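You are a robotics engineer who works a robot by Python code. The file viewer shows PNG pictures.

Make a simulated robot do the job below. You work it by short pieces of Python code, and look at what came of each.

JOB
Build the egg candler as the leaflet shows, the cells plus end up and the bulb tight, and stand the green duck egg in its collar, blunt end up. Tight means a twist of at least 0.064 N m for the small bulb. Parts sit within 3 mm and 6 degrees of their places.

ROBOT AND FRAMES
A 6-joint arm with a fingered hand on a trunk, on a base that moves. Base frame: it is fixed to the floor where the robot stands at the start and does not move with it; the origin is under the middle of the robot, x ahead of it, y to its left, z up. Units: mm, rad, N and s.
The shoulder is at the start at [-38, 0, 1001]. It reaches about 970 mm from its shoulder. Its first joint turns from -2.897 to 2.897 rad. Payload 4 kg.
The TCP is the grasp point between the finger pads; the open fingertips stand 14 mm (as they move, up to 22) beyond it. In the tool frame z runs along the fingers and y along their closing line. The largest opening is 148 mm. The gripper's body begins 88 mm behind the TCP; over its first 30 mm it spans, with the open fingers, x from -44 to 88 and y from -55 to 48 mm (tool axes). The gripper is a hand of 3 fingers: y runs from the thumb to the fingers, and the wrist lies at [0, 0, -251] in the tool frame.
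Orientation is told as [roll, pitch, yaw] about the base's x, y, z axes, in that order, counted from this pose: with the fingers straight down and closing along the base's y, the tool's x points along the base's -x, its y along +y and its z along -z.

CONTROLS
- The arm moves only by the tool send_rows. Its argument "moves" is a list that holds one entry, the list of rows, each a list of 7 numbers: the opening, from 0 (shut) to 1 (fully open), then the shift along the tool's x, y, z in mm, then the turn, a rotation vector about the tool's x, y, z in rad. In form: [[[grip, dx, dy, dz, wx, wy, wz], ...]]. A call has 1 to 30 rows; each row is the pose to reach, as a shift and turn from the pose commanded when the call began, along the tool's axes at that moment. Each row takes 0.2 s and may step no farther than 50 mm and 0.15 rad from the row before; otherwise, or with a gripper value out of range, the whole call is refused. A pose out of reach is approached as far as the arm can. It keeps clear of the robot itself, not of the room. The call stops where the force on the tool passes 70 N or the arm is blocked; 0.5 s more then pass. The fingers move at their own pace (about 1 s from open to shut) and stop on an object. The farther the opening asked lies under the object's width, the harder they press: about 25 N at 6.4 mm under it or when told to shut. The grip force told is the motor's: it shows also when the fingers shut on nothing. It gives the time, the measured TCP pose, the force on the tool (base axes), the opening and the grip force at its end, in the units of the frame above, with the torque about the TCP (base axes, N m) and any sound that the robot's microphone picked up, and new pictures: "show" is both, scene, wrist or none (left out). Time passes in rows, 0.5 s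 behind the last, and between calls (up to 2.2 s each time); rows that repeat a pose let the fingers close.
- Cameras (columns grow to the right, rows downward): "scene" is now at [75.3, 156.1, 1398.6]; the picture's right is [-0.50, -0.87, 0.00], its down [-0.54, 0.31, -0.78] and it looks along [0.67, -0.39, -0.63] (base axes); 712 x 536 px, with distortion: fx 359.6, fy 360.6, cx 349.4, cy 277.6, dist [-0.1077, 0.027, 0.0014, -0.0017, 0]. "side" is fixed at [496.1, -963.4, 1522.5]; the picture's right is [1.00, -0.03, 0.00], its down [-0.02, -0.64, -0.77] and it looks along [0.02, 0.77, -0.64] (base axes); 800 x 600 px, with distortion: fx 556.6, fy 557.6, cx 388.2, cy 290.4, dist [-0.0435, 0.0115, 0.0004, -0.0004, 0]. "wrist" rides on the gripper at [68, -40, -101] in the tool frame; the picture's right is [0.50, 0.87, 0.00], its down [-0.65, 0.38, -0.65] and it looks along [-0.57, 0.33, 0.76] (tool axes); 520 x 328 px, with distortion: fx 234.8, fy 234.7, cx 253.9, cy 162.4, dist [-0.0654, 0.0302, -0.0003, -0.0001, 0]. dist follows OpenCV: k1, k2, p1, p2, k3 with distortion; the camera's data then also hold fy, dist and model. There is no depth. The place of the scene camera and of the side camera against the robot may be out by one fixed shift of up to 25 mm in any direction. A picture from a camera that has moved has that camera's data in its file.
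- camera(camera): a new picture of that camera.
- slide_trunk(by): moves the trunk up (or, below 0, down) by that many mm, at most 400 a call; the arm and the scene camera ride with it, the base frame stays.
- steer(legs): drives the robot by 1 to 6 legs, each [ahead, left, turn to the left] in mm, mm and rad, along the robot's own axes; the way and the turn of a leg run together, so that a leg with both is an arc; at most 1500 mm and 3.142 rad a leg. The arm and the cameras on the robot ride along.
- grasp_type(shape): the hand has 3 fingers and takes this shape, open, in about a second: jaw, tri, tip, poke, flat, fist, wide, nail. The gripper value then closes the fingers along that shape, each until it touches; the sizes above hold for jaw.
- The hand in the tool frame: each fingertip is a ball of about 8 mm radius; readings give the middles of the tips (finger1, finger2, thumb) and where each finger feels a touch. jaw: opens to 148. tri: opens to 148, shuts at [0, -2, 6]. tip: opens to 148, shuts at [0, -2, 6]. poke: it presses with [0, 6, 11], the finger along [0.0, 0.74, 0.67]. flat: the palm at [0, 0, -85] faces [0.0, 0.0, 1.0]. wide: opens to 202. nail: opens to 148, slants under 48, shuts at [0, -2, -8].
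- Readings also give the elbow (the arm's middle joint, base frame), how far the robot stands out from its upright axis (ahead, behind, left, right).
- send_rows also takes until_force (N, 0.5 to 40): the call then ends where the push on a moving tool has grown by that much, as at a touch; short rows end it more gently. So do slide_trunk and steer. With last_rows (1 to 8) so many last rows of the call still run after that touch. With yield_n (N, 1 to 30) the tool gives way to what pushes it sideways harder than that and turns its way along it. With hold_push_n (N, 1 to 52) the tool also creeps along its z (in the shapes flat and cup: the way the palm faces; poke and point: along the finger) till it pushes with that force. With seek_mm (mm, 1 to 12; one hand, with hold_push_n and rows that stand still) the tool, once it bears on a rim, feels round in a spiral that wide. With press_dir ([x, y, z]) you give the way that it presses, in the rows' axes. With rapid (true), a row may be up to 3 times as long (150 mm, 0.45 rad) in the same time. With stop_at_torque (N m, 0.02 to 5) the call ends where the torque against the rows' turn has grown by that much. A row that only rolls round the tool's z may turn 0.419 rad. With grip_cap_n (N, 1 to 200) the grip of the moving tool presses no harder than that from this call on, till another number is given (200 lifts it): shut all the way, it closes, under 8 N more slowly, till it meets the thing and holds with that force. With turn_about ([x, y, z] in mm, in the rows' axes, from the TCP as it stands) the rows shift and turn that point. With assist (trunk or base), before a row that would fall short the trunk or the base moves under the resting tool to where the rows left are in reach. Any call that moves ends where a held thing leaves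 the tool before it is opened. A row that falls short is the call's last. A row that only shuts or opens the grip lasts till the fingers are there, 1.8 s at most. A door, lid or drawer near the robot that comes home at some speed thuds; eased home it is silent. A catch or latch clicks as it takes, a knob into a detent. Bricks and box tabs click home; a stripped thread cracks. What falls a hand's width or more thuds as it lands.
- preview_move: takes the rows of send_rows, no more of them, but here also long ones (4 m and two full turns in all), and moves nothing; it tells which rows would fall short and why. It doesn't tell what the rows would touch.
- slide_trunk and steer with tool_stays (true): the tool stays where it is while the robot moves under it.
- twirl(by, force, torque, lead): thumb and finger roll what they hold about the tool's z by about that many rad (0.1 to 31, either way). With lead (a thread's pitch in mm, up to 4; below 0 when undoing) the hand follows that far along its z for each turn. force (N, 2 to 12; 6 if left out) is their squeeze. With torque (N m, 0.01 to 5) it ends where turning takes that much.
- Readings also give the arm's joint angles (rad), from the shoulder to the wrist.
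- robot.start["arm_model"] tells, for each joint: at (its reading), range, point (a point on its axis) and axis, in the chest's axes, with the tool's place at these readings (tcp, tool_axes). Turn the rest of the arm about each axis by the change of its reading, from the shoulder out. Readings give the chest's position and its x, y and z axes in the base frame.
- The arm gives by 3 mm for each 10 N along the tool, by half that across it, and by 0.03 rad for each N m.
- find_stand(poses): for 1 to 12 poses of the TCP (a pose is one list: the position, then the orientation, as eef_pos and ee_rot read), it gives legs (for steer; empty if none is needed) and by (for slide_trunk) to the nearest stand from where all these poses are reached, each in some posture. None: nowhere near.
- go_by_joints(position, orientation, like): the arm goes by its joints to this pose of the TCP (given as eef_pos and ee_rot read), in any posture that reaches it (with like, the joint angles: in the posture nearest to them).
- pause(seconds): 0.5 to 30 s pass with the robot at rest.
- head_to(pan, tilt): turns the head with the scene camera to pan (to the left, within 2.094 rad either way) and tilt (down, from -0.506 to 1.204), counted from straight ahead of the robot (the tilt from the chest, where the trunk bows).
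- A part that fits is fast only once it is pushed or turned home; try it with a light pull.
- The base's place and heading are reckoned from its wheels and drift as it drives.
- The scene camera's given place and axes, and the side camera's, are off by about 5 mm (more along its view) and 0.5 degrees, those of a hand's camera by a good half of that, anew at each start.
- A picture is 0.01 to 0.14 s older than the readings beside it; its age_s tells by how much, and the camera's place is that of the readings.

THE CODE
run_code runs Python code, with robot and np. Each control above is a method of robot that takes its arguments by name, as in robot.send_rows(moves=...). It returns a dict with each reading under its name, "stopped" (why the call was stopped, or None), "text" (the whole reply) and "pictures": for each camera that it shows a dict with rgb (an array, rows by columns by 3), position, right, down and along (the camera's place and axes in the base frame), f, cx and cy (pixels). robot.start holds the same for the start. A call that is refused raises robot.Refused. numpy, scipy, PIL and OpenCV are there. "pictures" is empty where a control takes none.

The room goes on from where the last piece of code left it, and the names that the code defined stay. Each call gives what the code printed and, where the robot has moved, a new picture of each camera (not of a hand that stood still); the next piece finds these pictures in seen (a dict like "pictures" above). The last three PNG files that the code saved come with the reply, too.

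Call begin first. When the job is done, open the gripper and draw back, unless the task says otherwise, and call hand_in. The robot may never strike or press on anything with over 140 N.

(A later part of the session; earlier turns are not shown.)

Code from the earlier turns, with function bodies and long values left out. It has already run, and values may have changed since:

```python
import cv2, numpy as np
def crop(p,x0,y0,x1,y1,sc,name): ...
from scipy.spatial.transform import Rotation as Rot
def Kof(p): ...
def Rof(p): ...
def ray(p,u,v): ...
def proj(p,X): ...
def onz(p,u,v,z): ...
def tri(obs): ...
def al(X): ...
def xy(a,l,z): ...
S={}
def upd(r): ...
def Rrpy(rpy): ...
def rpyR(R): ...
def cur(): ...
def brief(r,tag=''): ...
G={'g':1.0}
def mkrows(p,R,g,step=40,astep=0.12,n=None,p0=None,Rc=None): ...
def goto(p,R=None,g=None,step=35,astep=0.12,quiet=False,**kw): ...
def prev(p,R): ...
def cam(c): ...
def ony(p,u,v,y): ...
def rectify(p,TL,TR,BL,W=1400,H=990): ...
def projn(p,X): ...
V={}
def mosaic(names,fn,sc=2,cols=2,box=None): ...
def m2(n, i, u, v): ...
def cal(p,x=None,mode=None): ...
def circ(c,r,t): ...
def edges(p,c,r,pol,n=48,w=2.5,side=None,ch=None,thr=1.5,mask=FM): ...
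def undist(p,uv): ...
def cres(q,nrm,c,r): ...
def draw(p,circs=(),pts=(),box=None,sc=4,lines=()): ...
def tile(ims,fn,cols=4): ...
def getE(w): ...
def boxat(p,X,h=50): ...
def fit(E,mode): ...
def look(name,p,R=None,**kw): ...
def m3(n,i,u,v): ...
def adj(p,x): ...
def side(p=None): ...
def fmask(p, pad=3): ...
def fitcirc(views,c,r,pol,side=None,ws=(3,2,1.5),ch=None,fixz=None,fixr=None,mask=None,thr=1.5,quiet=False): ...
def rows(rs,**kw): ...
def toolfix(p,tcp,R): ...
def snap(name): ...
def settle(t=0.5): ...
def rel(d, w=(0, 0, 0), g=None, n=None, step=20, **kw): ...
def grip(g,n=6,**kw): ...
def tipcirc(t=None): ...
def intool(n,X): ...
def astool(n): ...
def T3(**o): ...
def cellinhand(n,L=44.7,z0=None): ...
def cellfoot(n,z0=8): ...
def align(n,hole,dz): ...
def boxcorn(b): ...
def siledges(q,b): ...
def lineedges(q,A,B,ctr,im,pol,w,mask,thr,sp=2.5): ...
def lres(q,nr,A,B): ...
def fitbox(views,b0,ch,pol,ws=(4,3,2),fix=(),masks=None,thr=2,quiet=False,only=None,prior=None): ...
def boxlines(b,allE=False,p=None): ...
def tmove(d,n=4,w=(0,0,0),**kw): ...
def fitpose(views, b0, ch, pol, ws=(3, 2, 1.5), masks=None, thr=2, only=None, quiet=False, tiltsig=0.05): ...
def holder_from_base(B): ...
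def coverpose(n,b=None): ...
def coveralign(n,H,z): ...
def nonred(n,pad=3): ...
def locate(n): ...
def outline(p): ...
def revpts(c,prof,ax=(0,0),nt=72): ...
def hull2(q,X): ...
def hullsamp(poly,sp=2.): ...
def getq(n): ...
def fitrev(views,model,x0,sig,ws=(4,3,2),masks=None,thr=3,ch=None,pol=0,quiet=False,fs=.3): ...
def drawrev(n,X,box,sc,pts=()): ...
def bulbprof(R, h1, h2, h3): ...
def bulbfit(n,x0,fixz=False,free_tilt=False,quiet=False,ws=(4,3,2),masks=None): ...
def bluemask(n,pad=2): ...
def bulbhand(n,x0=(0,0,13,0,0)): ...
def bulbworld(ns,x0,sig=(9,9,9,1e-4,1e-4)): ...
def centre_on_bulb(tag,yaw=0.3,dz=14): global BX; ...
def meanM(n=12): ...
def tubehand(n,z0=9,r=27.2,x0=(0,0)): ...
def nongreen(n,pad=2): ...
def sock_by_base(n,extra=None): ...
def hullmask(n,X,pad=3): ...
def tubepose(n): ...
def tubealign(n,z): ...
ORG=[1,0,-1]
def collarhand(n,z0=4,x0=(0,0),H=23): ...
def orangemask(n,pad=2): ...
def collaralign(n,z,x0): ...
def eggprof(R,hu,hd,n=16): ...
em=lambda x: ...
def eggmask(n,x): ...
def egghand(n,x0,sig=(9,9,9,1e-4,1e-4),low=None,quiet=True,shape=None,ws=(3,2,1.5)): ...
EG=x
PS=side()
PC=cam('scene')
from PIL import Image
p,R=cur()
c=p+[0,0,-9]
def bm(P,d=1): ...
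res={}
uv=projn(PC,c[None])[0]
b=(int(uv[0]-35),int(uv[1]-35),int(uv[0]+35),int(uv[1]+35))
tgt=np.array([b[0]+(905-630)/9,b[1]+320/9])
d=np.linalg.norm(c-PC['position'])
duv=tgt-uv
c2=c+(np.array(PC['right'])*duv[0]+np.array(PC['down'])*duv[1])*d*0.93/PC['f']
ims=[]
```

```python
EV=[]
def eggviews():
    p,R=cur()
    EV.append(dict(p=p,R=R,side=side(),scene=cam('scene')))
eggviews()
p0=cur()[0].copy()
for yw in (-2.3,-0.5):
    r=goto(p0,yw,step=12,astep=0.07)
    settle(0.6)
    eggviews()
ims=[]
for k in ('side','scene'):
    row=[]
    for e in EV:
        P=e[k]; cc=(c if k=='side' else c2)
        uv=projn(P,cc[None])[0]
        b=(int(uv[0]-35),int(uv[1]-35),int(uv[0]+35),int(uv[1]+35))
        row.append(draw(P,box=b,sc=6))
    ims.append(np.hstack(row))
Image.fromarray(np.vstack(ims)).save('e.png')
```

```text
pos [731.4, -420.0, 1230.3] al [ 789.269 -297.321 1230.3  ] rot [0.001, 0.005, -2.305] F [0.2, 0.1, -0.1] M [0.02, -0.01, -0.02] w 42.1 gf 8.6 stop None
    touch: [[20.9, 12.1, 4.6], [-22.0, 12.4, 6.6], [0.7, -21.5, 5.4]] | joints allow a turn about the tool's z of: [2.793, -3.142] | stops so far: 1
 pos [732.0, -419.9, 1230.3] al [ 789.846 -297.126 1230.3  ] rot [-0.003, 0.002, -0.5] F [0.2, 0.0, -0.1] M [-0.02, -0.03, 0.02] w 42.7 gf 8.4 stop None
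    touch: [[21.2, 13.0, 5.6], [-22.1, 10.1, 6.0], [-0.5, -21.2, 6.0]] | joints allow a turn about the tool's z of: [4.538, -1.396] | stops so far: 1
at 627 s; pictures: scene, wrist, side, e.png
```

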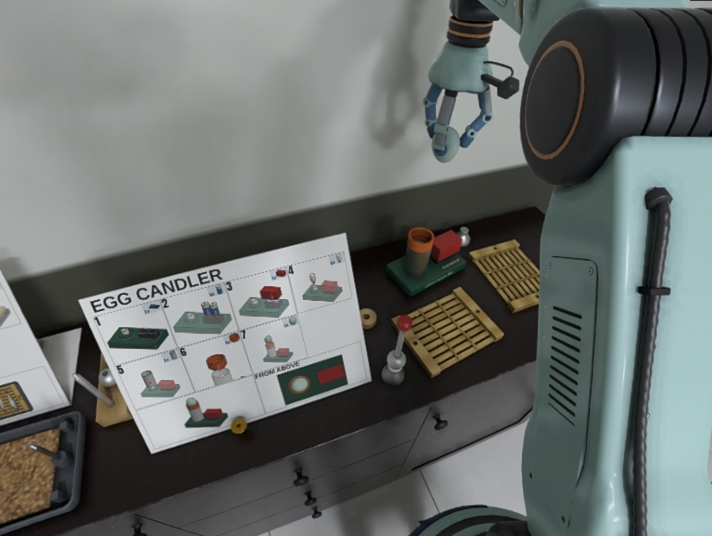

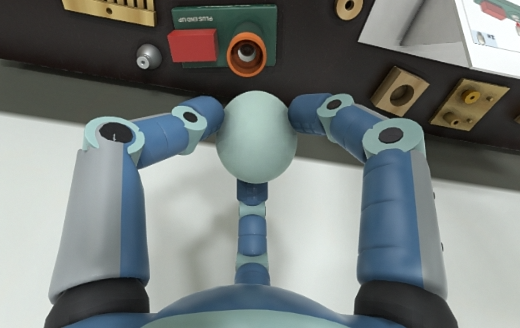

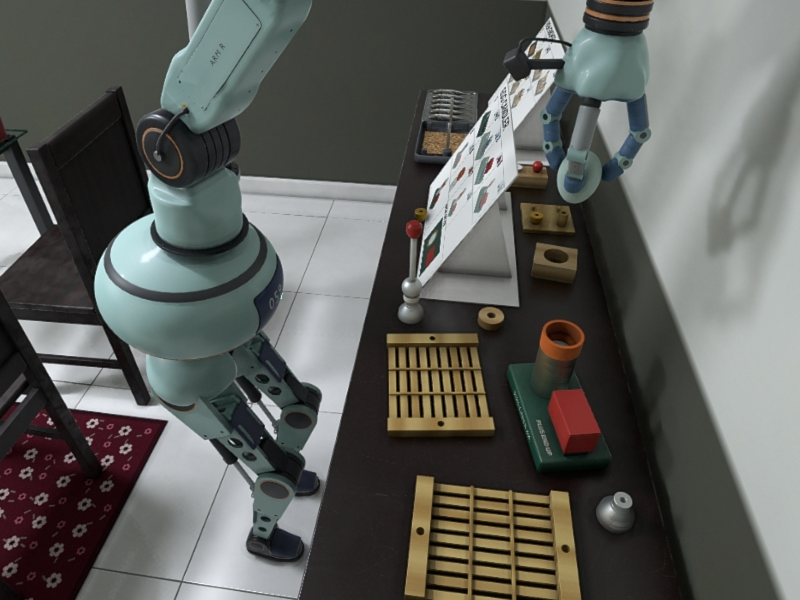

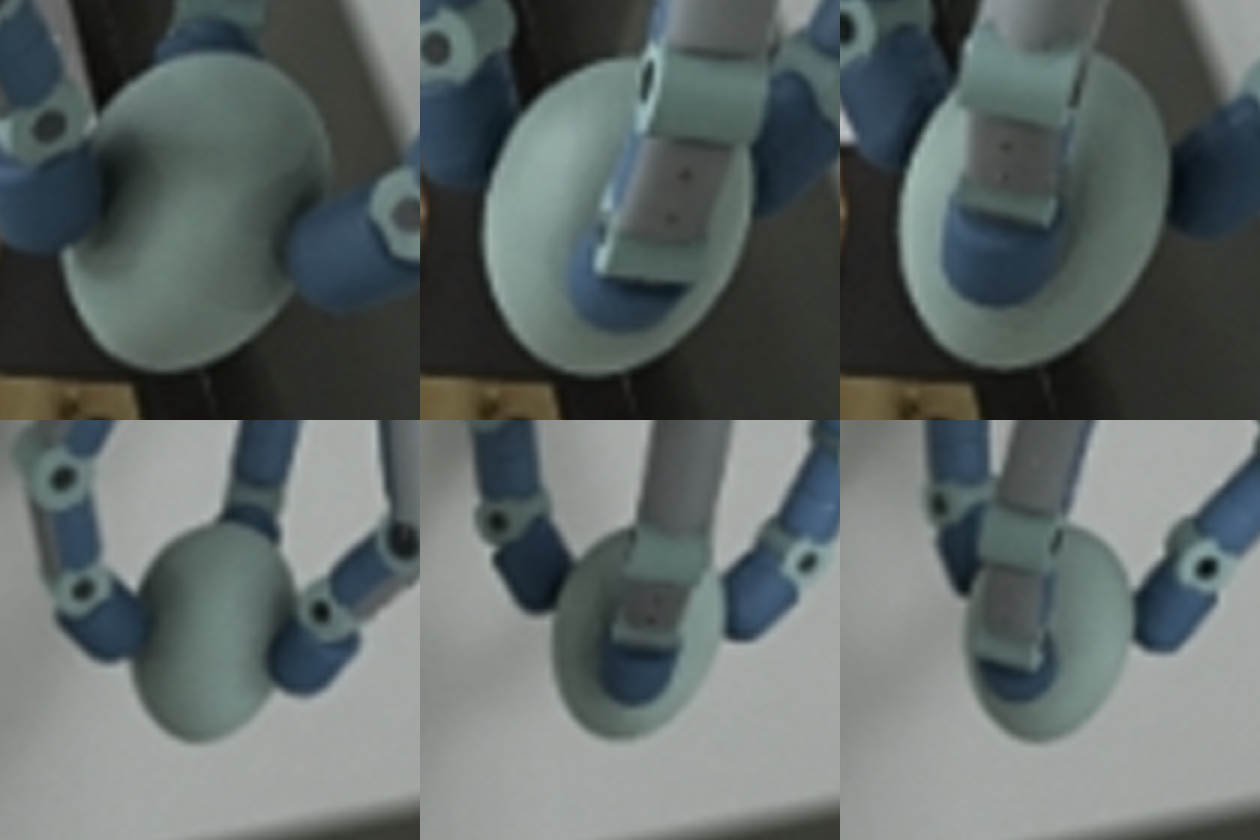

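```python
def fingermask(P,k,i):
    m=bm(P,1)
    return m
A=[];bb=[];ims=[[],[]]
for ki,k in enumerate(('side','scene')):
    for i,e in enumerate(EV):
        P=e[k]; cc=(np.array([728.3,-417,1223.5]) if k=='side' else np.array([736.6,-411.5,1225.2]))
        v=cc-P['position']; v/=np.linalg.norm(v)
        vh=np.array([v[0],v[1],0]); vh/=np.linalg.norm(vh)   # rotation about horizontal view direction
        uv=projn(P,cc[None])[0]
        b0=projn(P,(c if k=='side' else c2)[None])[0]; b=(int(b0[0]-35),int(b0[1]-35),int(b0[0]+35),int(b0[1]+35))
        m=bm(P,1)
        # mask finger in front
        if i>0:
            poly={(0,1):[(215,0),(355,0),(345,160),(200,160)],(0,2):[(110,0),(265,0),(245,130),(110,130)],(1,1):[(200,60),(300,60),(295,160),(190,160)],(1,2):[(125,60),(235,60),(230,160),(125,160)]}[(ki,i)]
            cv2.fillPoly(m,[np.round(np.array(poly)/6+b[:2]).astype(np.int32)],1)
        mod=lambda x:em(np.r_[x[:3],23.5,28.4,36,x[3]*vh[:2]])
        xx=fitrev([P],mod,np.r_[cc,0],[20,20,20,1],ws=(3,2,1.5),masks=[m],thr=2)
        A.append(e['R'].T@vh); 
        # tool's own tilt
        tz=-e['R'][:,2]; wt=np.cross([0,0,1],tz)
        bb.append(xx[3]-wt@vh)
        ims[ki].append(drawrev(P,mod(xx),b,6,pts=fitrev.E[0][1]))
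A=np.array(A)[:,:2];bb=np.array(bb);print(np.c_[A,bb])
w=np.linalg.lstsq(A,bb,rcond=None)[0];print('tilt tool',w,A@w-bb)
A2=np.c_[A,[1,1,1,0,0,0],[0,0,0,1,1,1]];w2=np.linalg.lstsq(A2,bb,rcond=None)[0];print(w2,A2@w2-bb)
Image.fromarray(np.vstack([np.hstack(r) for r in ims])).save('e.png')
```

```text
rev [ 727.28  -419.043 1224.457    0.072] med px 0.15 56
rev [ 726.798 -421.614 1225.159    0.029] med px 0.28 66
rev [ 724.716 -423.186 1227.78     0.047] med px 0.11 67
rev [ 734.264 -409.096 1226.831   -0.005] med px 0.03 41
rev [ 730.938 -407.887 1229.331    0.083] med px 0.08 41
rev [ 734.521 -407.628 1227.301   -0.067] med px 0.09 42
[[ 0.831  0.556  0.067]
 [ 0.948 -0.32   0.031]
 [ 0.092  0.996  0.045]
 [-0.828  0.561  0.004]
 [-0.06   0.998  0.078]
 [-0.957 -0.289 -0.064]]
tilt tool [0.045 0.061] [ 0.004 -0.009  0.02  -0.006 -0.02   0.003]
[ 0.07   0.059 -0.02   0.025] [ 0.004 -0.003 -0.    -0.005  0.001  0.004]
at 627 s; pictures: e.png
```

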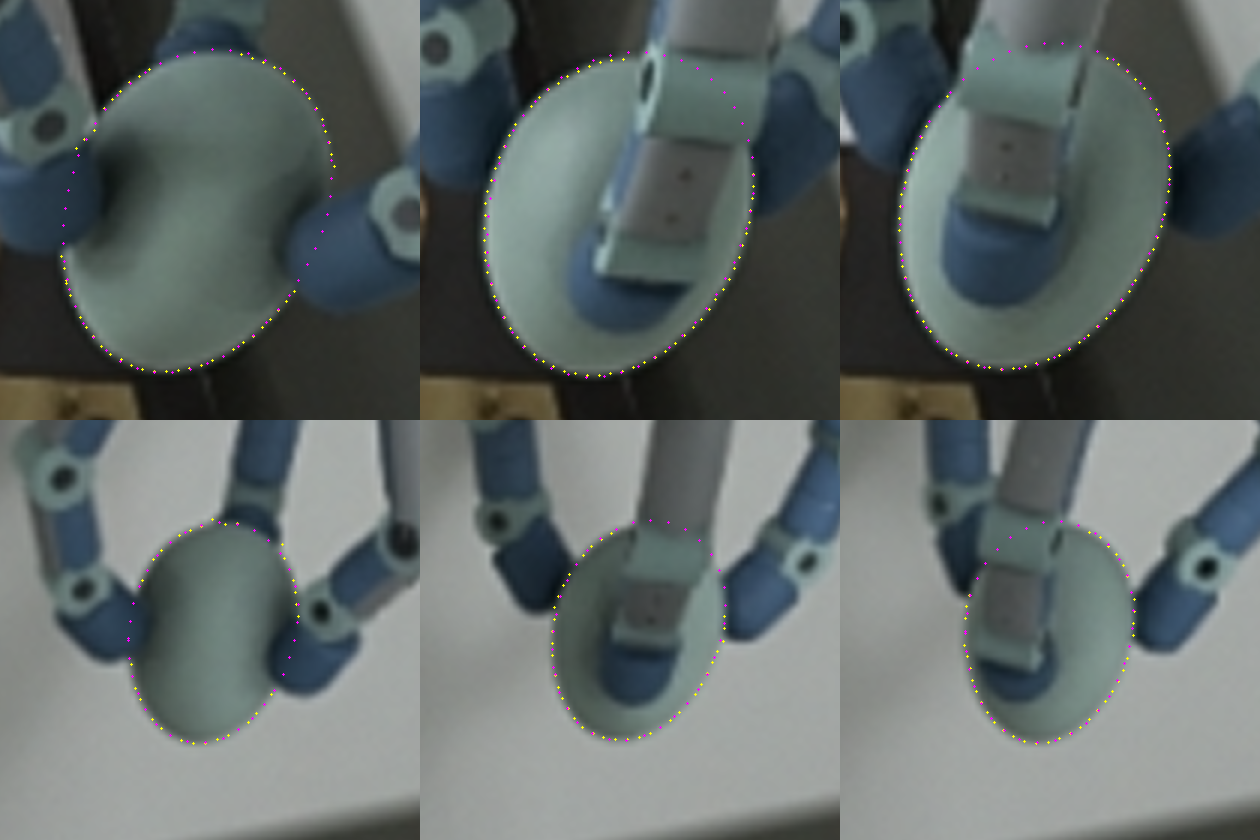

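```python
WE=np.array([0.056,0.060,0])
def Regg(yaw): return Rrpy([0,0,yaw])@Rot.from_rotvec(-WE).as_matrix()
SH=np.array([23.5,28.4,36.])
r=goto(p0,Regg(-1.39),step=12,astep=0.07); settle(0.6)
def tiltviews(cs,cc_,show=True,masks=(None,None)):
    out=[];ims=[];A=[]
    for k,P,cc,mk in (('side',side(),cs,masks[0]),('scene',cam('scene'),cc_,masks[1])):
        v=cc-P['position']; vh=np.array([v[0],v[1],0]); vh/=np.linalg.norm(vh)
        mod=lambda x:em(np.r_[x[:3],SH,x[3]*vh[:2]])
        m=bm(P,1)
        xx=fitrev([P],mod,np.r_[cc,0],[20,20,20,1],ws=(3,2,1.5),masks=[m],thr=2)
        ims.append(drawrev(P,mod(xx),boxat(P,cc,35),8,pts=fitrev.E[0][1]));A.append(vh[:2]);out.append(xx[3])
    print('tilt base',np.linalg.solve(np.array(A),np.array(out)))
    Image.fromarray(np.hstack(ims)).save('e.png')
tiltviews(np.array([727.3,-419,1224.5]),np.array([734.3,-409.1,1226.8]))
snap('eg10')
x,m=egghand('eg10',np.array([-1,.5,-8,-WE[0],WE[1]]),shape=SH,quiet=False)
Image.fromarray(drawrev(astool('eg10'),m(x),(190,70,330,200),6,pts=fitrev.E[0][1])).save('w.png')
```

```text
pos [731.1, -420.4, 1231.9] al [ 789.037 -297.764 1231.9  ] rot [0.055, -0.058, -1.389] F [1.1, -0.3, -0.9] M [0.0, -0.06, 0.01] w 42.6 gf 8.2 stop None
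    touch: [[21.6, 11.9, 6.5], [-21.2, 11.8, 5.9], [-0.1, -20.7, 5.6]] | joints allow a turn about the tool's z of: [3.665, -2.269] | stops so far: 1
rev [ 727.822 -419.678 1225.769   -0.015] med px 0.14 57
rev [ 738.157 -412.559 1226.026    0.021] med px 0.03 41
tilt base [ 0.009 -0.02 ]
rev [  1.597   2.13  -12.22   -0.056   0.06 ] med px 0.14 96
at 630 s; pictures: scene, wrist, side, e.png, w.png
```

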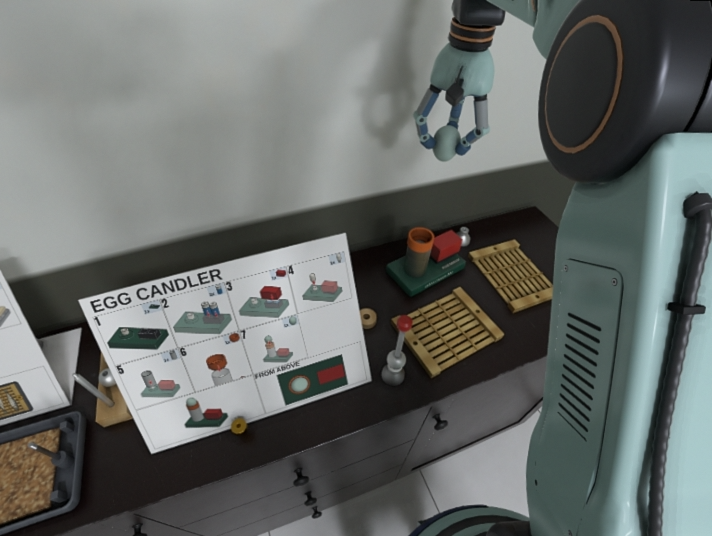

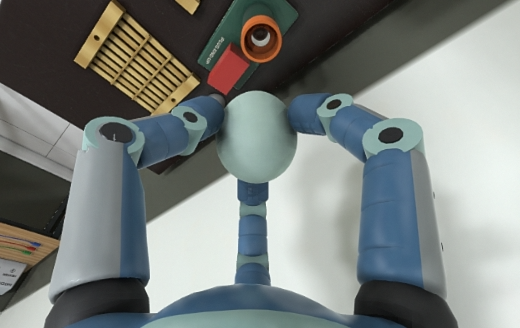

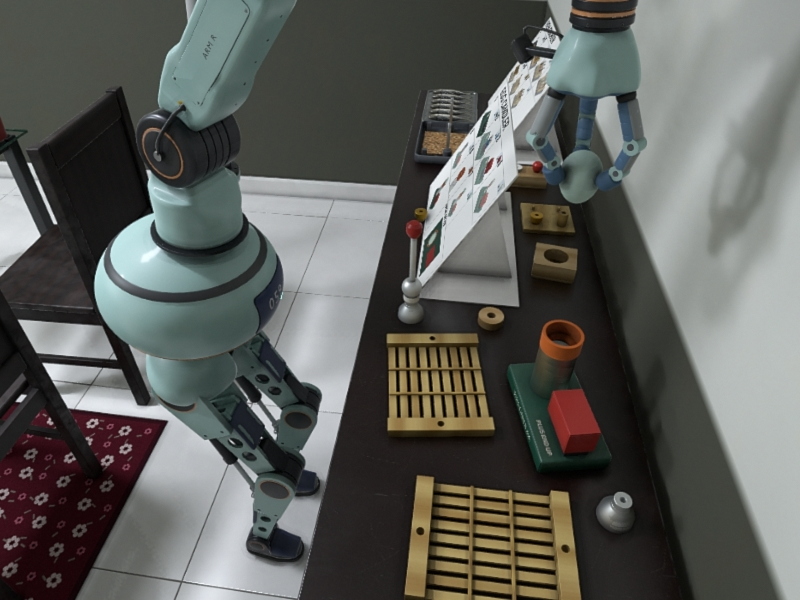

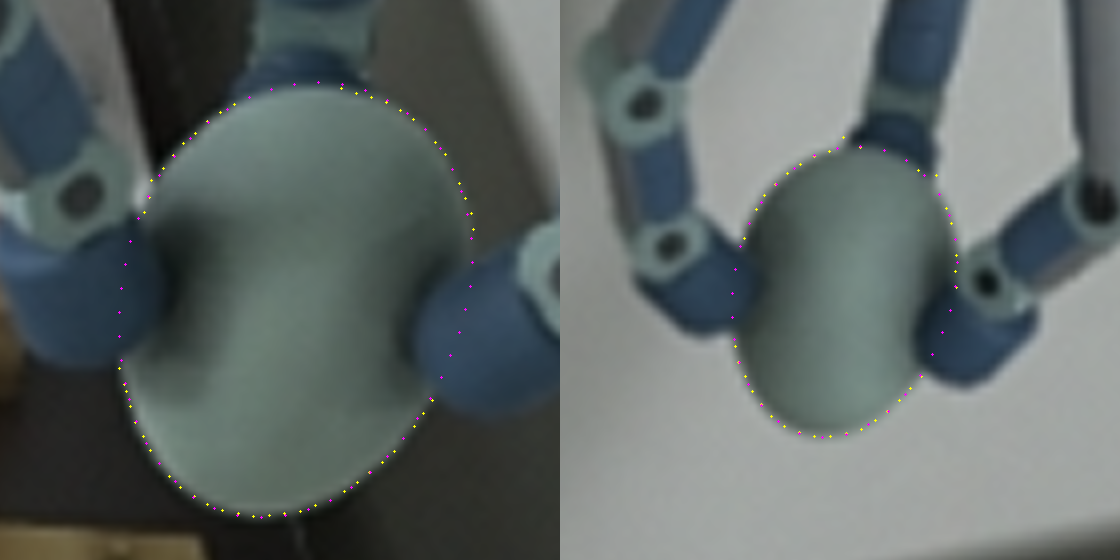

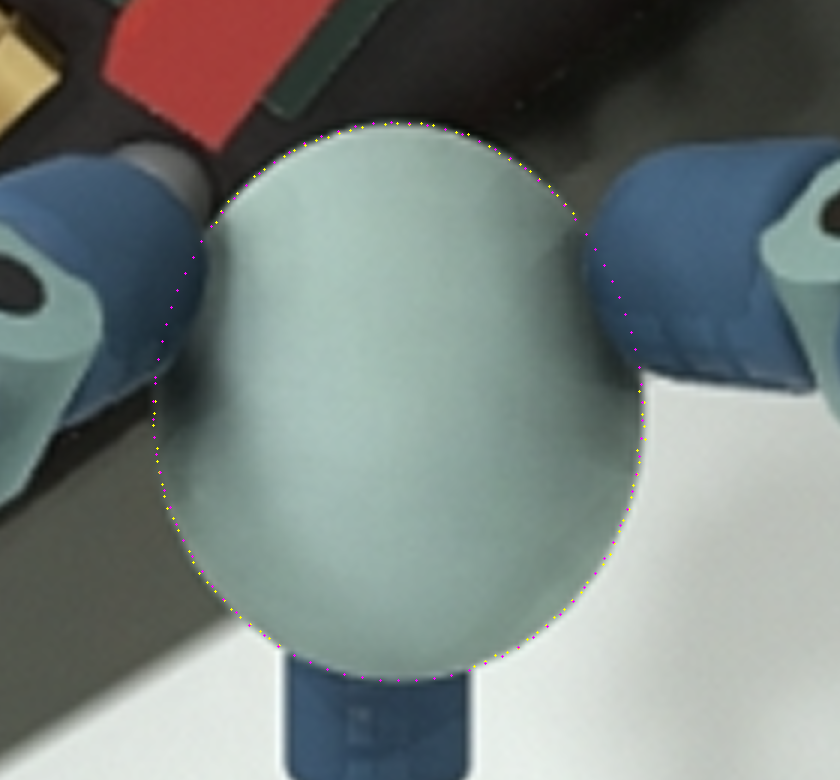

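```python
ET=np.array([-0.7,2.3,11.]); RE=Regg(-1.39)
CC=np.array([759.8,-431.3,982.5])
def overc(zeq,dxy=(0,0)): return np.r_[CC[:2]+dxy,zeq]-RE@ET
r=goto(overc(1090),RE,step=12)
r=goto(overc(1034),RE,step=6,until_force=4); settle(0.6)
def align(nm):
    global x
    snap(nm)
    x,m=egghand(nm,x,shape=SH,quiet=False)
    q=V[nm]
    e=q['tcp']+q['R']@(np.array([-1,1,-1])*x[:3])
    cc=fitcirc([nm],CC,28.3,-1,side=('near',1.3),ch=ORG,fixz=982.5,fixr=28.3)
    print('egg (picture)',e,'egg (ET)',q['tcp']+q['R']@ET,'collar',cc[:3])
    Image.fromarray(draw(nm,circs=[(cc[:3],28.3),(cc[:3],24.3)],box=(170,20,340,200),sc=5)).save('w.png')
    return e,cc
e,cc=align('eg11')
```

```text
pos [757.6, -430.4, 1100.2] al [ 816.798 -303.387 1100.2  ] rot [0.06, -0.062, -1.396] F [0.0, 0.1, -1.3] M [-0.02, -0.02, -0.01] w 42.6 gf 8.0 stop None
    touch: [[20.7, 11.3, 6.1], [-20.5, 12.4, 5.7], [-0.3, -20.9, 5.5]] | joints allow a turn about the tool's z of: [3.665, -2.269] | stops so far: 1
 pos [756.4, -428.6, 1046.0] al [ 815.325 -301.802 1046.   ] rot [0.057, -0.065, -1.392] F [-1.2, -0.9, -0.3] M [-0.05, 0.01, 0.03] w 42.6 gf 8.0 stop None
    touch: [[21.4, 12.1, 6.6], [-21.7, 12.5, 5.6], [0.1, -20.8, 5.6]] | joints allow a turn about the tool's z of: [3.665, -2.269] | stops so far: 1
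rev [  1.578   2.116 -11.86   -0.056   0.06 ] med px 0.25 98
circle [ 759.323 -429.759  982.5     28.3  ] al [ 818.395 -302.477  982.5  ] med 0.14 17
egg (picture) [ 759.281 -430.087 1034.125] egg (ET) [ 759.248 -429.145 1034.935] collar [ 759.323 -429.759  982.5  ]
at 636 s; pictures: scene, wrist, side, w.png
```

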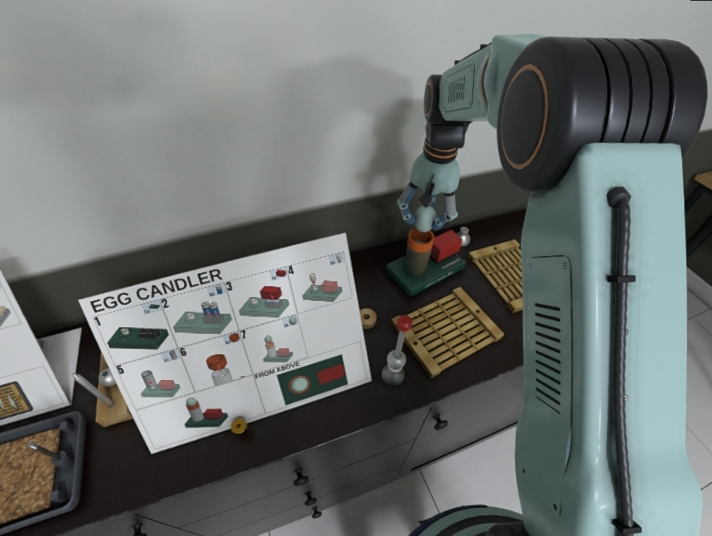

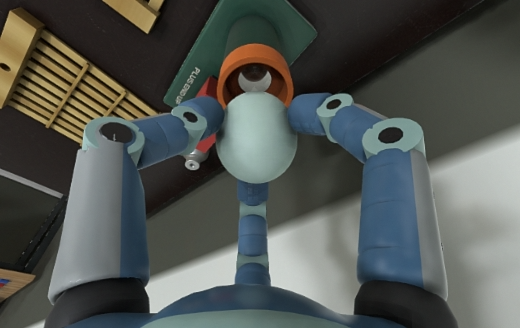

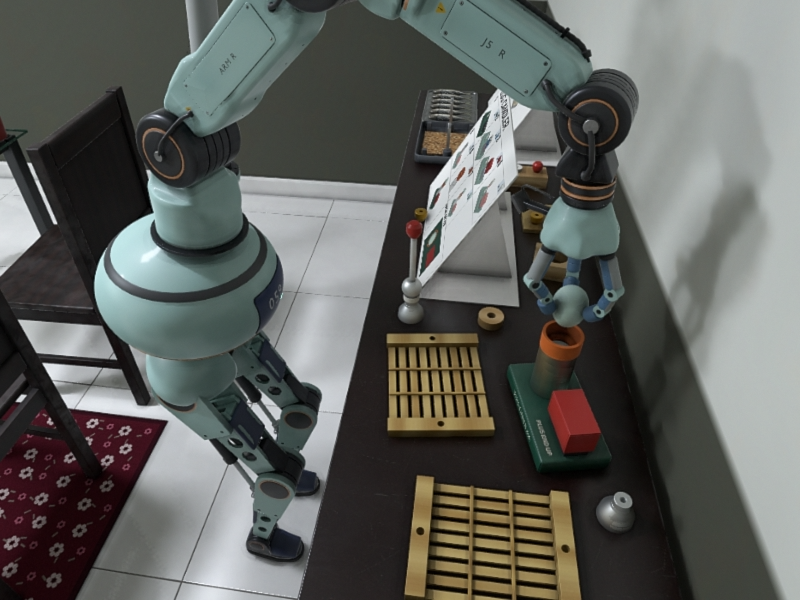

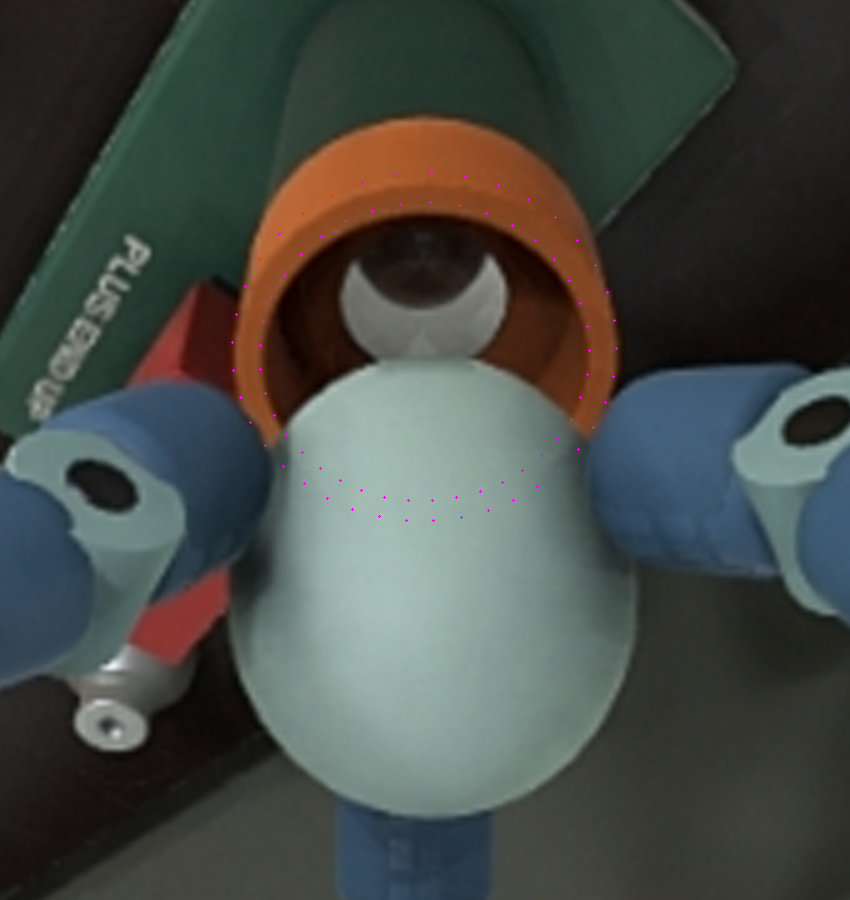

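```python
def align(nm,new=True,arc=1.5):
    global x
    if new: snap(nm)
    q=V[nm]
    x,m=egghand(nm,x,shape=SH,quiet=False,low=-20)
    e=q['tcp']+q['R']@(np.array([-1,1,-1])*x[:3])
    cc=fitcirc([nm],CC,24.3,1,side=('near',arc),ch=ORG,fixz=982.5,fixr=24.3,ws=(4,2,1.5))
    c3=fitcirc([nm],cc[:3],24.3,1,side=('near',arc),ch=ORG,fixr=24.3)
    print('egg (picture)',e,'egg (ET)',q['tcp']+q['R']@ET,'collar',cc[:3])
    Image.fromarray(draw(nm,circs=[(cc[:3],28.3),(cc[:3],24.3)],box=(170,20,340,200),sc=5)).save('w.png')
    return e,cc
e,cc=align('eg11',False)
```

```text
rev [  0.919   1.704 -11.304  -0.056   0.06 ] med px 0.16 59
circle [ 760.487 -430.885  982.5     24.298] al [ 819.725 -303.403  982.5  ] med 0.08 38
circle [ 760.986 -431.426  980.577   24.3  ] al [ 820.304 -303.857  980.577] med 0.0 38
egg (picture) [ 758.722 -429.484 1034.613] egg (ET) [ 759.248 -429.145 1034.935] collar [ 760.487 -430.885  982.5  ]
at 636 s; pictures: w.png
```

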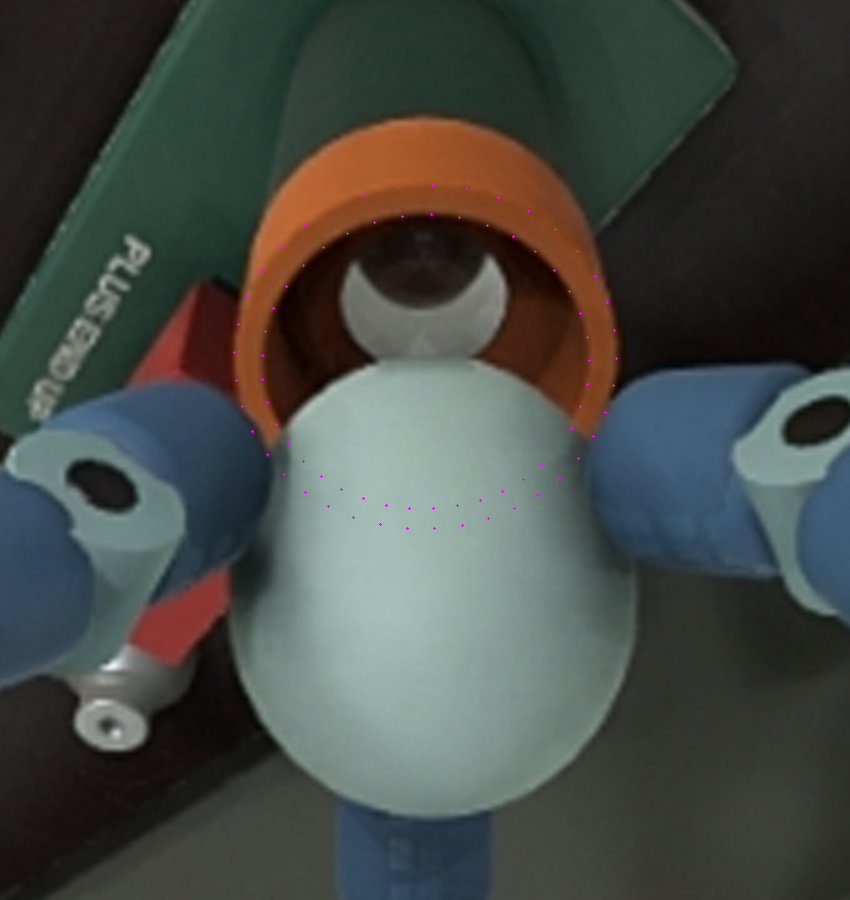

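```python
r=rel([1.4,-1.5,0],n=2)
r=rel([0,0,-32],step=3,until_force=3); brief(r); settle(0.8)
e,cc=align('eg12',arc=1.0)
```

```text
pos [757.2, -431.9, 1014.0] al [ 816.643 -304.931 1014.   ] rot [0.057, -0.065, -1.392] F [0.0, 0.4, -0.2] M [-0.01, -0.03, 0.03] w 41.9 gf 7.7 stop None
    touch: [[19.8, 12.0, 5.8], [-22.3, 10.4, 6.3], [-0.2, -21.3, 6.1]] | joints allow a turn about the tool's z of: [3.665, -2.269] | stops so far: 1
rev [  1.074   1.602 -11.612  -0.056   0.06 ] med px 0.13 62
circle [ 759.335 -431.751  982.5     24.3  ] al [ 818.727 -304.442  982.5  ] med 0.07 38
circle [ 759.767 -432.235  981.102   24.3  ] al [ 819.231 -304.851  981.102] med 0.07 38
egg (picture) [ 759.752 -433.005 1002.575] egg (ET) [ 760.33  -432.478 1003.2  ] collar [ 759.335 -431.751  982.5  ]
at 640 s; pictures: scene, wrist, side, w.png
```

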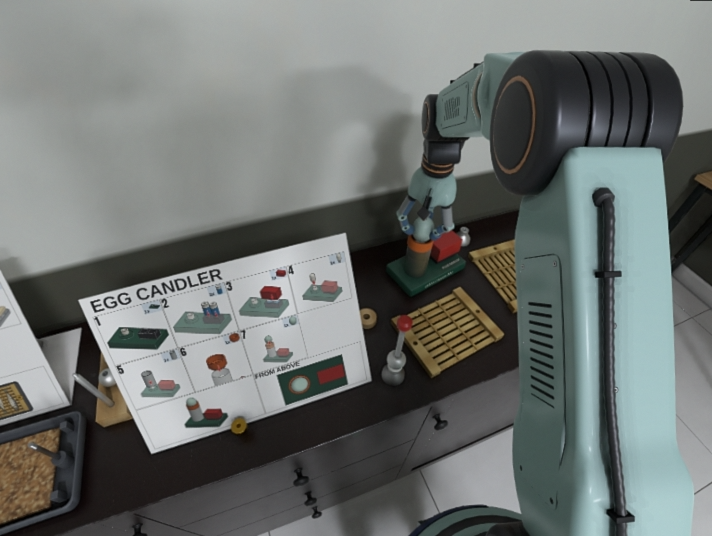

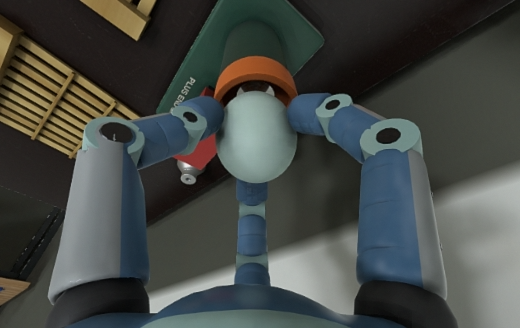

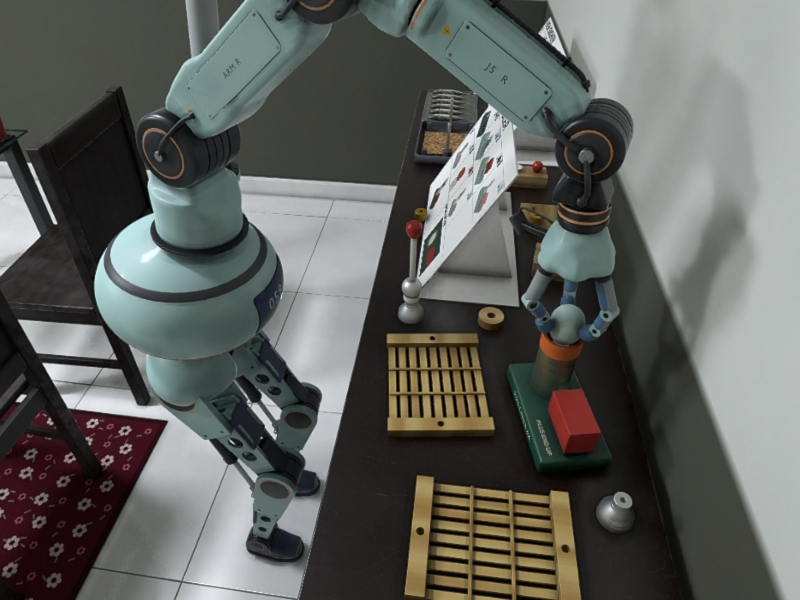

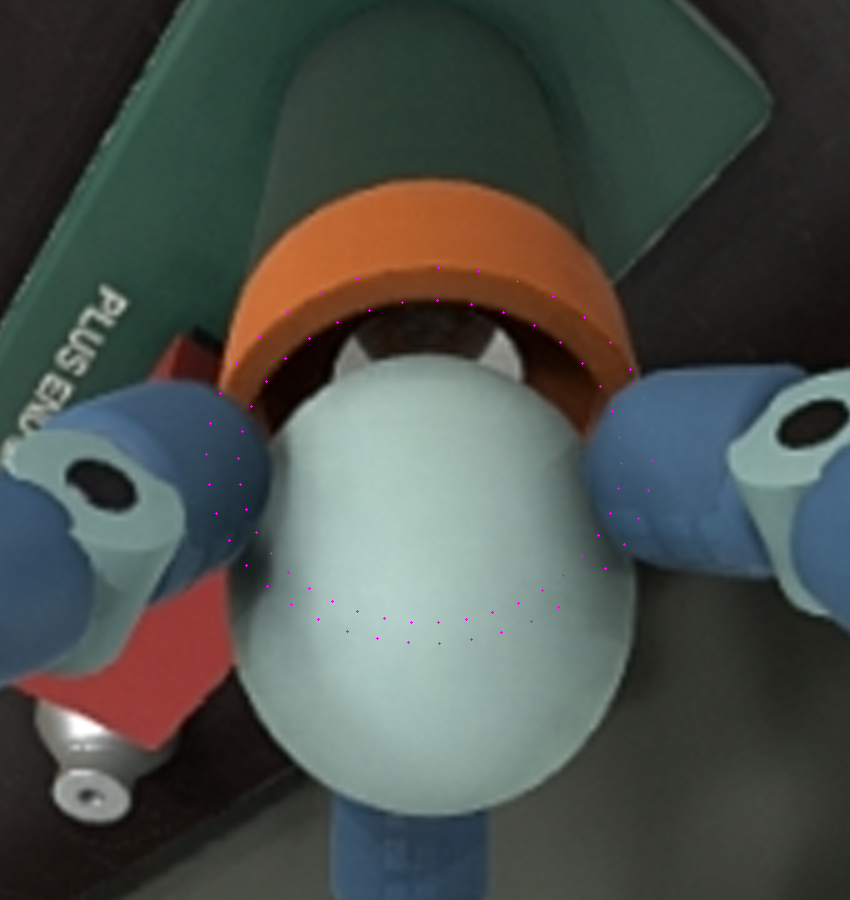

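```python
r=rel([-0.4,0.6,0],n=2)
r=upd(robot.pause(seconds=1.5)); F0=np.array(r['force']) if 'force' in r else None; brief(r)
r=rel([0,0,-9],step=1,until_force=2); brief(r)
r=upd(robot.pause(seconds=1.5)); brief(r)
e,cc=align('eg13',arc=0.9)
```

```text
pos [757.7, -429.9, 1013.9] al [ 816.816 -302.877 1013.9  ] rot [0.057, -0.065, -1.392] F [-0.2, -0.1, -1.2] M [0.0, 0.01, 0.01] w 41.9 gf 8.2 stop None
    mean force: [0.02, 0.03, -0.73] | touch: [[20.0, 11.6, 6.0], [-22.6, 12.2, 6.0], [-0.3, -21.0, 5.7]] | stops so far: 1
 pos [757.2, -430.0, 1004.7] al [ 816.339 -303.056 1004.7  ] rot [0.057, -0.065, -1.392] F [-0.5, 0.4, -0.5] M [-0.02, 0.03, 0.02] w 42.3 gf 8.3 stop None
    touch: [[19.4, 12.2, 5.2], [-22.3, 12.1, 5.7], [0.4, -20.6, 5.9]] | joints allow a turn about the tool's z of: [3.665, -2.269] | stops so far: 1
 pos [757.3, -430.1, 1004.5] al [ 816.454 -303.138 1004.5  ] rot [0.057, -0.065, -1.392] F [-0.1, -0.6, -1.3] M [-0.01, -0.04, -0.01] w 42.3 gf 8.4 stop None
    mean force: [-0.31, -0.02, -0.43] | touch: [[19.9, 12.1, 6.0], [-22.3, 11.5, 6.5], [0.0, -20.7, 6.3]] | stops so far: 1
rev [  1.232   1.582 -11.528  -0.056   0.06 ] med px 0.14 61
circle [ 760.194 -431.717  982.5     24.3  ] al [ 819.57 -304.27  982.5 ] med 0.07 36
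circle [ 761.265 -432.863  979.466   24.3  ] al [ 820.81  -305.23   979.466] med 0.02 37
egg (picture) [ 760.254 -431.713  993.088] egg (ET) [ 760.829 -431.032  993.62 ] collar [ 760.194 -431.717  982.5  ]
at 646 s; pictures: scene, wrist, side, w.png
```

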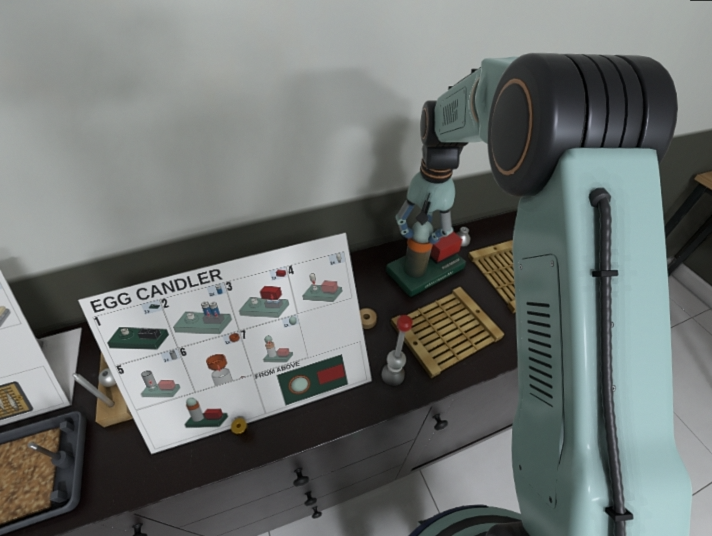

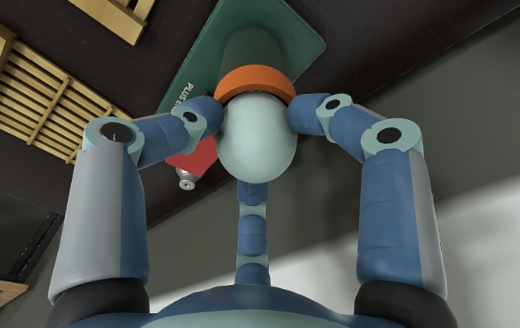

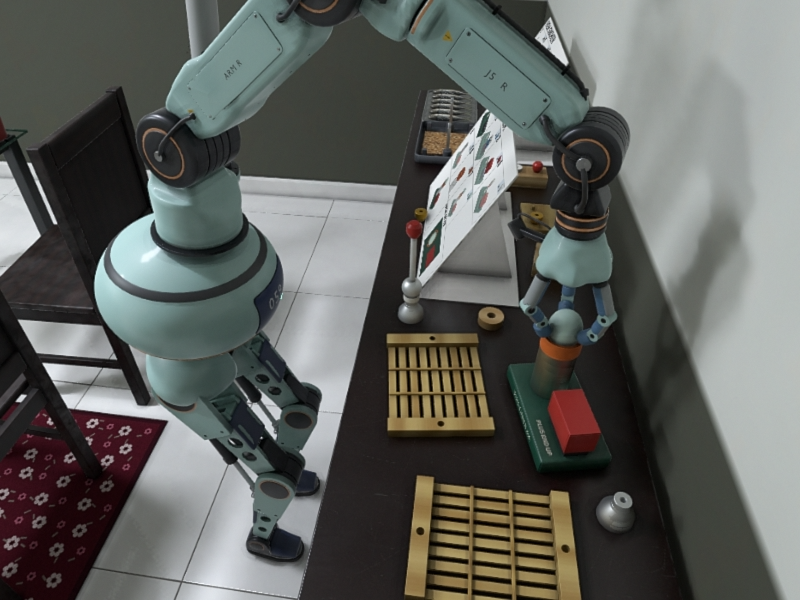

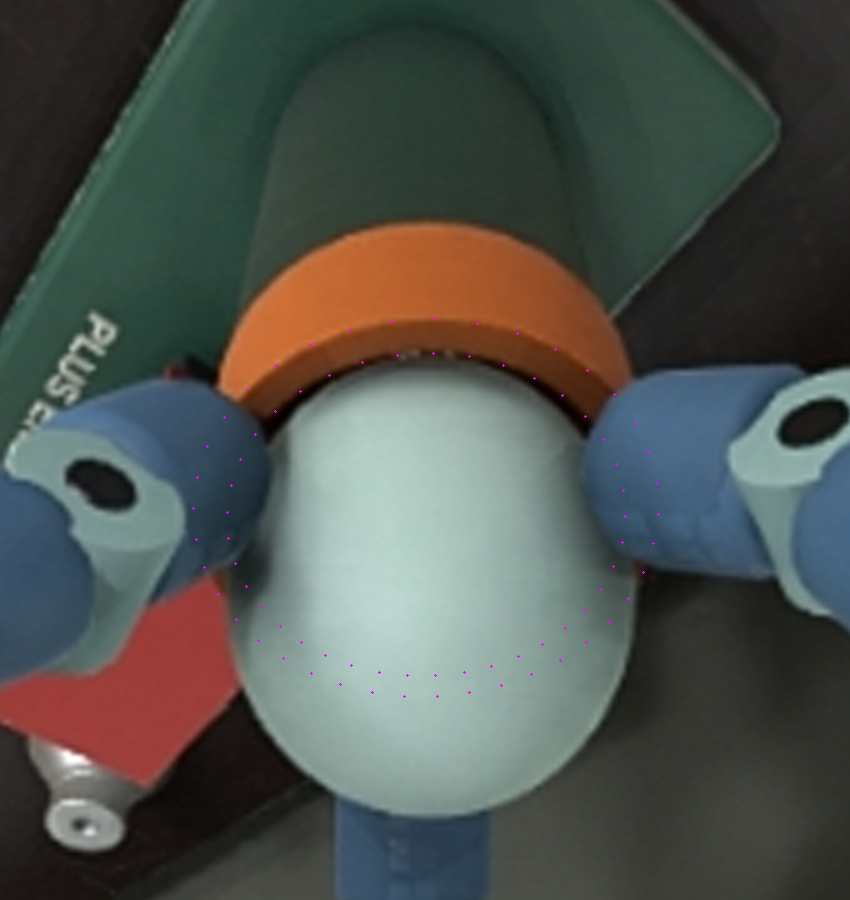

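```python
import re
def meanF(t=1.5):
    r=upd(robot.pause(seconds=t))
    return np.array(eval(re.search(r'mean force[^\[]*(\[[^\]]*\])',r['text']).group(1))) if 'mean force' in r['text'] else r
print([k for k in S.keys()])
key=[k for k in S.keys() if 'mean' in k][0]
for i in range(9):
    r=rel([0,0,-1],n=2,until_force=2.5)
    r=upd(robot.pause(seconds=1.5)); F=np.array(r[key]); print(cur()[0],F,r.get('touch'),r['stopped'])
    if F[2]>0.9 or np.hypot(*F[:2])>1.5: break
e,cc=align('eg14',arc=0.8)
```

```text
['stopped', 'text', 'time_s', 'eef_pos', 'ee_rot', 'wrist_force', 'moment', 'width', 'gripper_force', 'shape', 'fingertips', 'joint angles', 'elbow', 'trunk travel left (down, up)', 'robot x, y, heading', 'stands out', 'chest position', 'chest axes', 'head pan, tilt', 'stops so far', 'stopped in leg 1', "joints allow a turn about the tool's z of", 'mean force', 'touch', 'stopped in row 9', 'stopped in row 8', 'stopped in row 14', 'out of reach, approached as far as the arm can', 'heard', 'stopped in row 13', 'stopped in row 7', 'stopped in row 16', 'fingers rolled', 'strokes', 'stopped in row 12', 'stopped in row 11', 'stopped in row 5']
[ 757.3 -430.1 1004.3] [ 0.01  0.07 -0.83] [[19.5, 12.0, 5.9], [-22.6, 12.3, 5.6], [0.0, -20.3, 6.2]] None
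[ 757.4 -430.9 1002.7] [ 0.1  -0.02 -0.65] [[20.2, 12.1, 5.7], [-22.5, 12.2, 5.6], [0.4, -21.1, 5.9]] None
[ 757.1 -430.5 1001.6] [-0.02  0.   -0.68] [[20.3, 11.3, 6.0], [-21.0, 11.5, 5.6], [-0.6, -21.9, 6.0]] None
[ 757.5 -430.5 1001. ] [-0.09 -0.16 -0.66] [[20.4, 12.0, 6.1], [-22.2, 12.2, 6.1], [0.1, -21.4, 5.3]] None
[ 757.5 -431.3  999.9] [ 0.3   0.04 -0.69] [[19.4, 11.4, 4.9], [-21.3, 11.6, 6.3], [0.1, -21.7, 6.6]] None
[ 757.5 -431.3  999.9] [0.16 0.02 0.66] [[21.3, 11.3, 5.2], [-22.9, 11.8, 5.8], [-0.1, -22.2, 5.3]] None
[ 757.5 -431.2  999.8] [0.67 0.03 2.59] [[20.5, 10.9, 6.1], [-22.9, 11.1, 6.5], [-0.6, -21.8, 5.5]] None
rev [  1.231   1.132 -10.854  -0.056   0.06 ] med px 0.14 61
circle [ 759.635 -432.406  982.5     24.3  ] al [ 819.128 -305.04   982.5  ] med 0.07 37
circle [ 761.715 -434.594  976.905   24.3  ] al [ 821.532 -306.866  976.905] med 0.02 38
egg (picture) [ 759.515 -432.608  988.829] egg (ET) [ 760.574 -431.879  988.711] collar [ 759.635 -432.406  982.5  ]
at 663 s; pictures: scene, wrist, side, w.png
```

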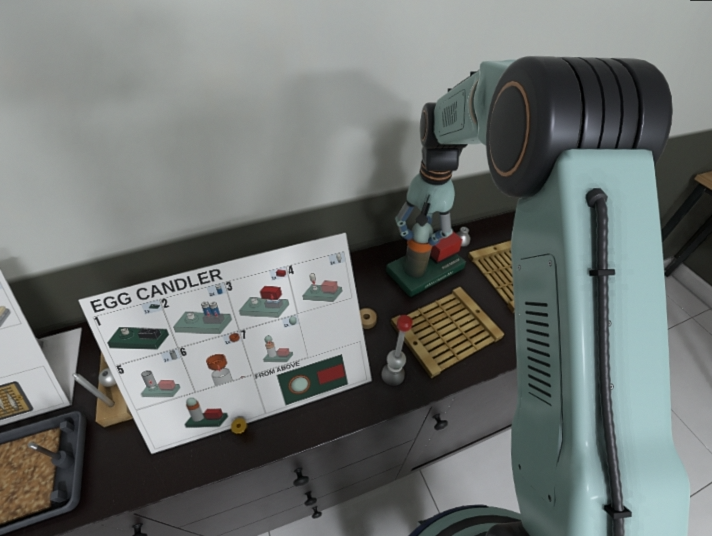

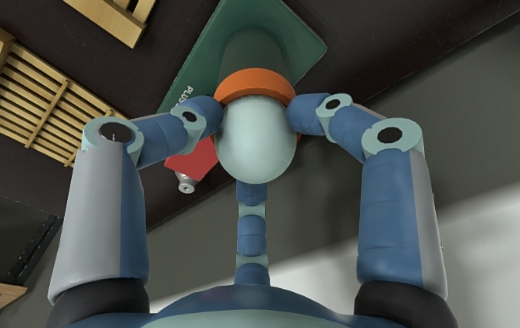

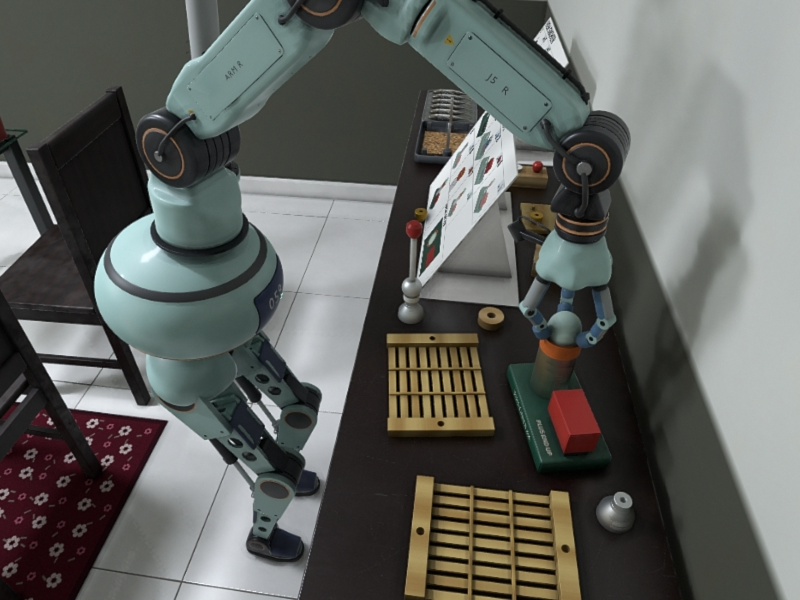

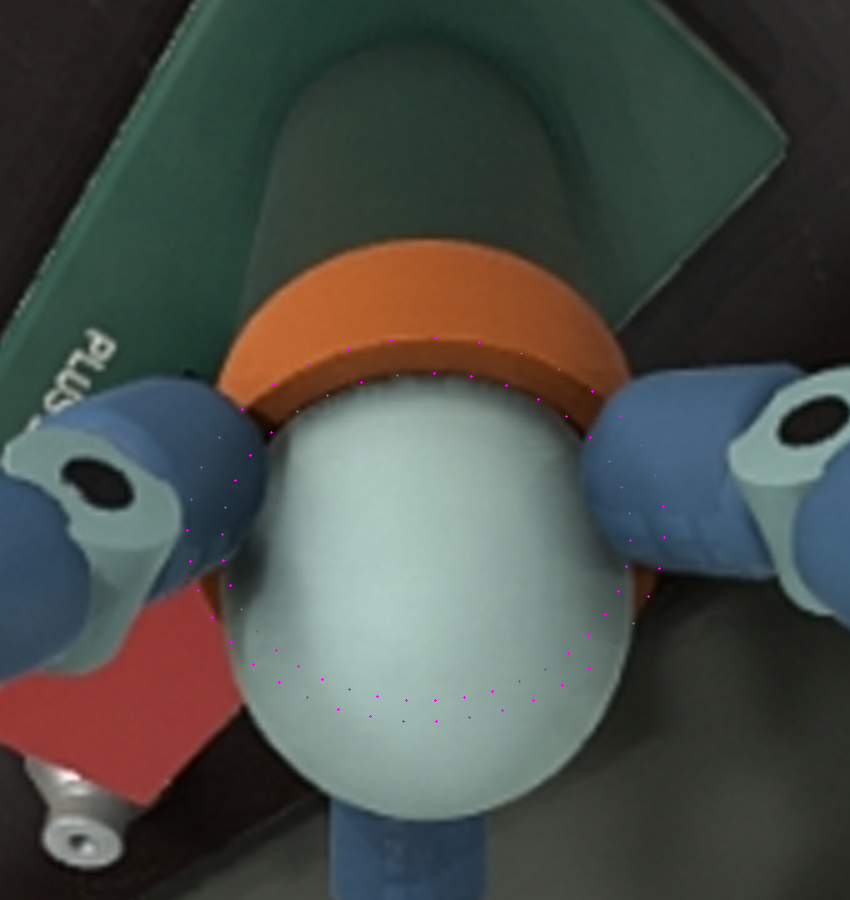

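```python
r=rel([0,0,0.8],n=2)
r=upd(robot.pause(seconds=1.0)); print(r['mean force'])
gs=[0.26,0.29,0.32,0.35,0.38,0.42,0.46,0.5,0.5,0.5]
G['g']=0.5
r=rows([[g,0,0,0,0,0,0] for g in gs]); brief(r); print(r['fingertips'])
snap('eg15')
```

```text
[0.1, -0.03, 0.75]
 pos [757.5, -431.2, 999.8] al [ 816.827 -304.192  999.8  ] rot [0.05, -0.061, -1.39] F [0.4, -1.1, 0.1] M [0.01, -0.01, 0.0] w 73.4 gf 0.1 stop None
    mean force: [-0.13, 0.02, 0.27] | joints allow a turn about the tool's z of: [3.665, -2.269] | stops so far: 1
[[37.8, 21.8, 6.2], [-38.7, 21.5, 6.3], [0.7, -44.9, 6.3]]
at 668 s; pictures: scene, wrist, side
```

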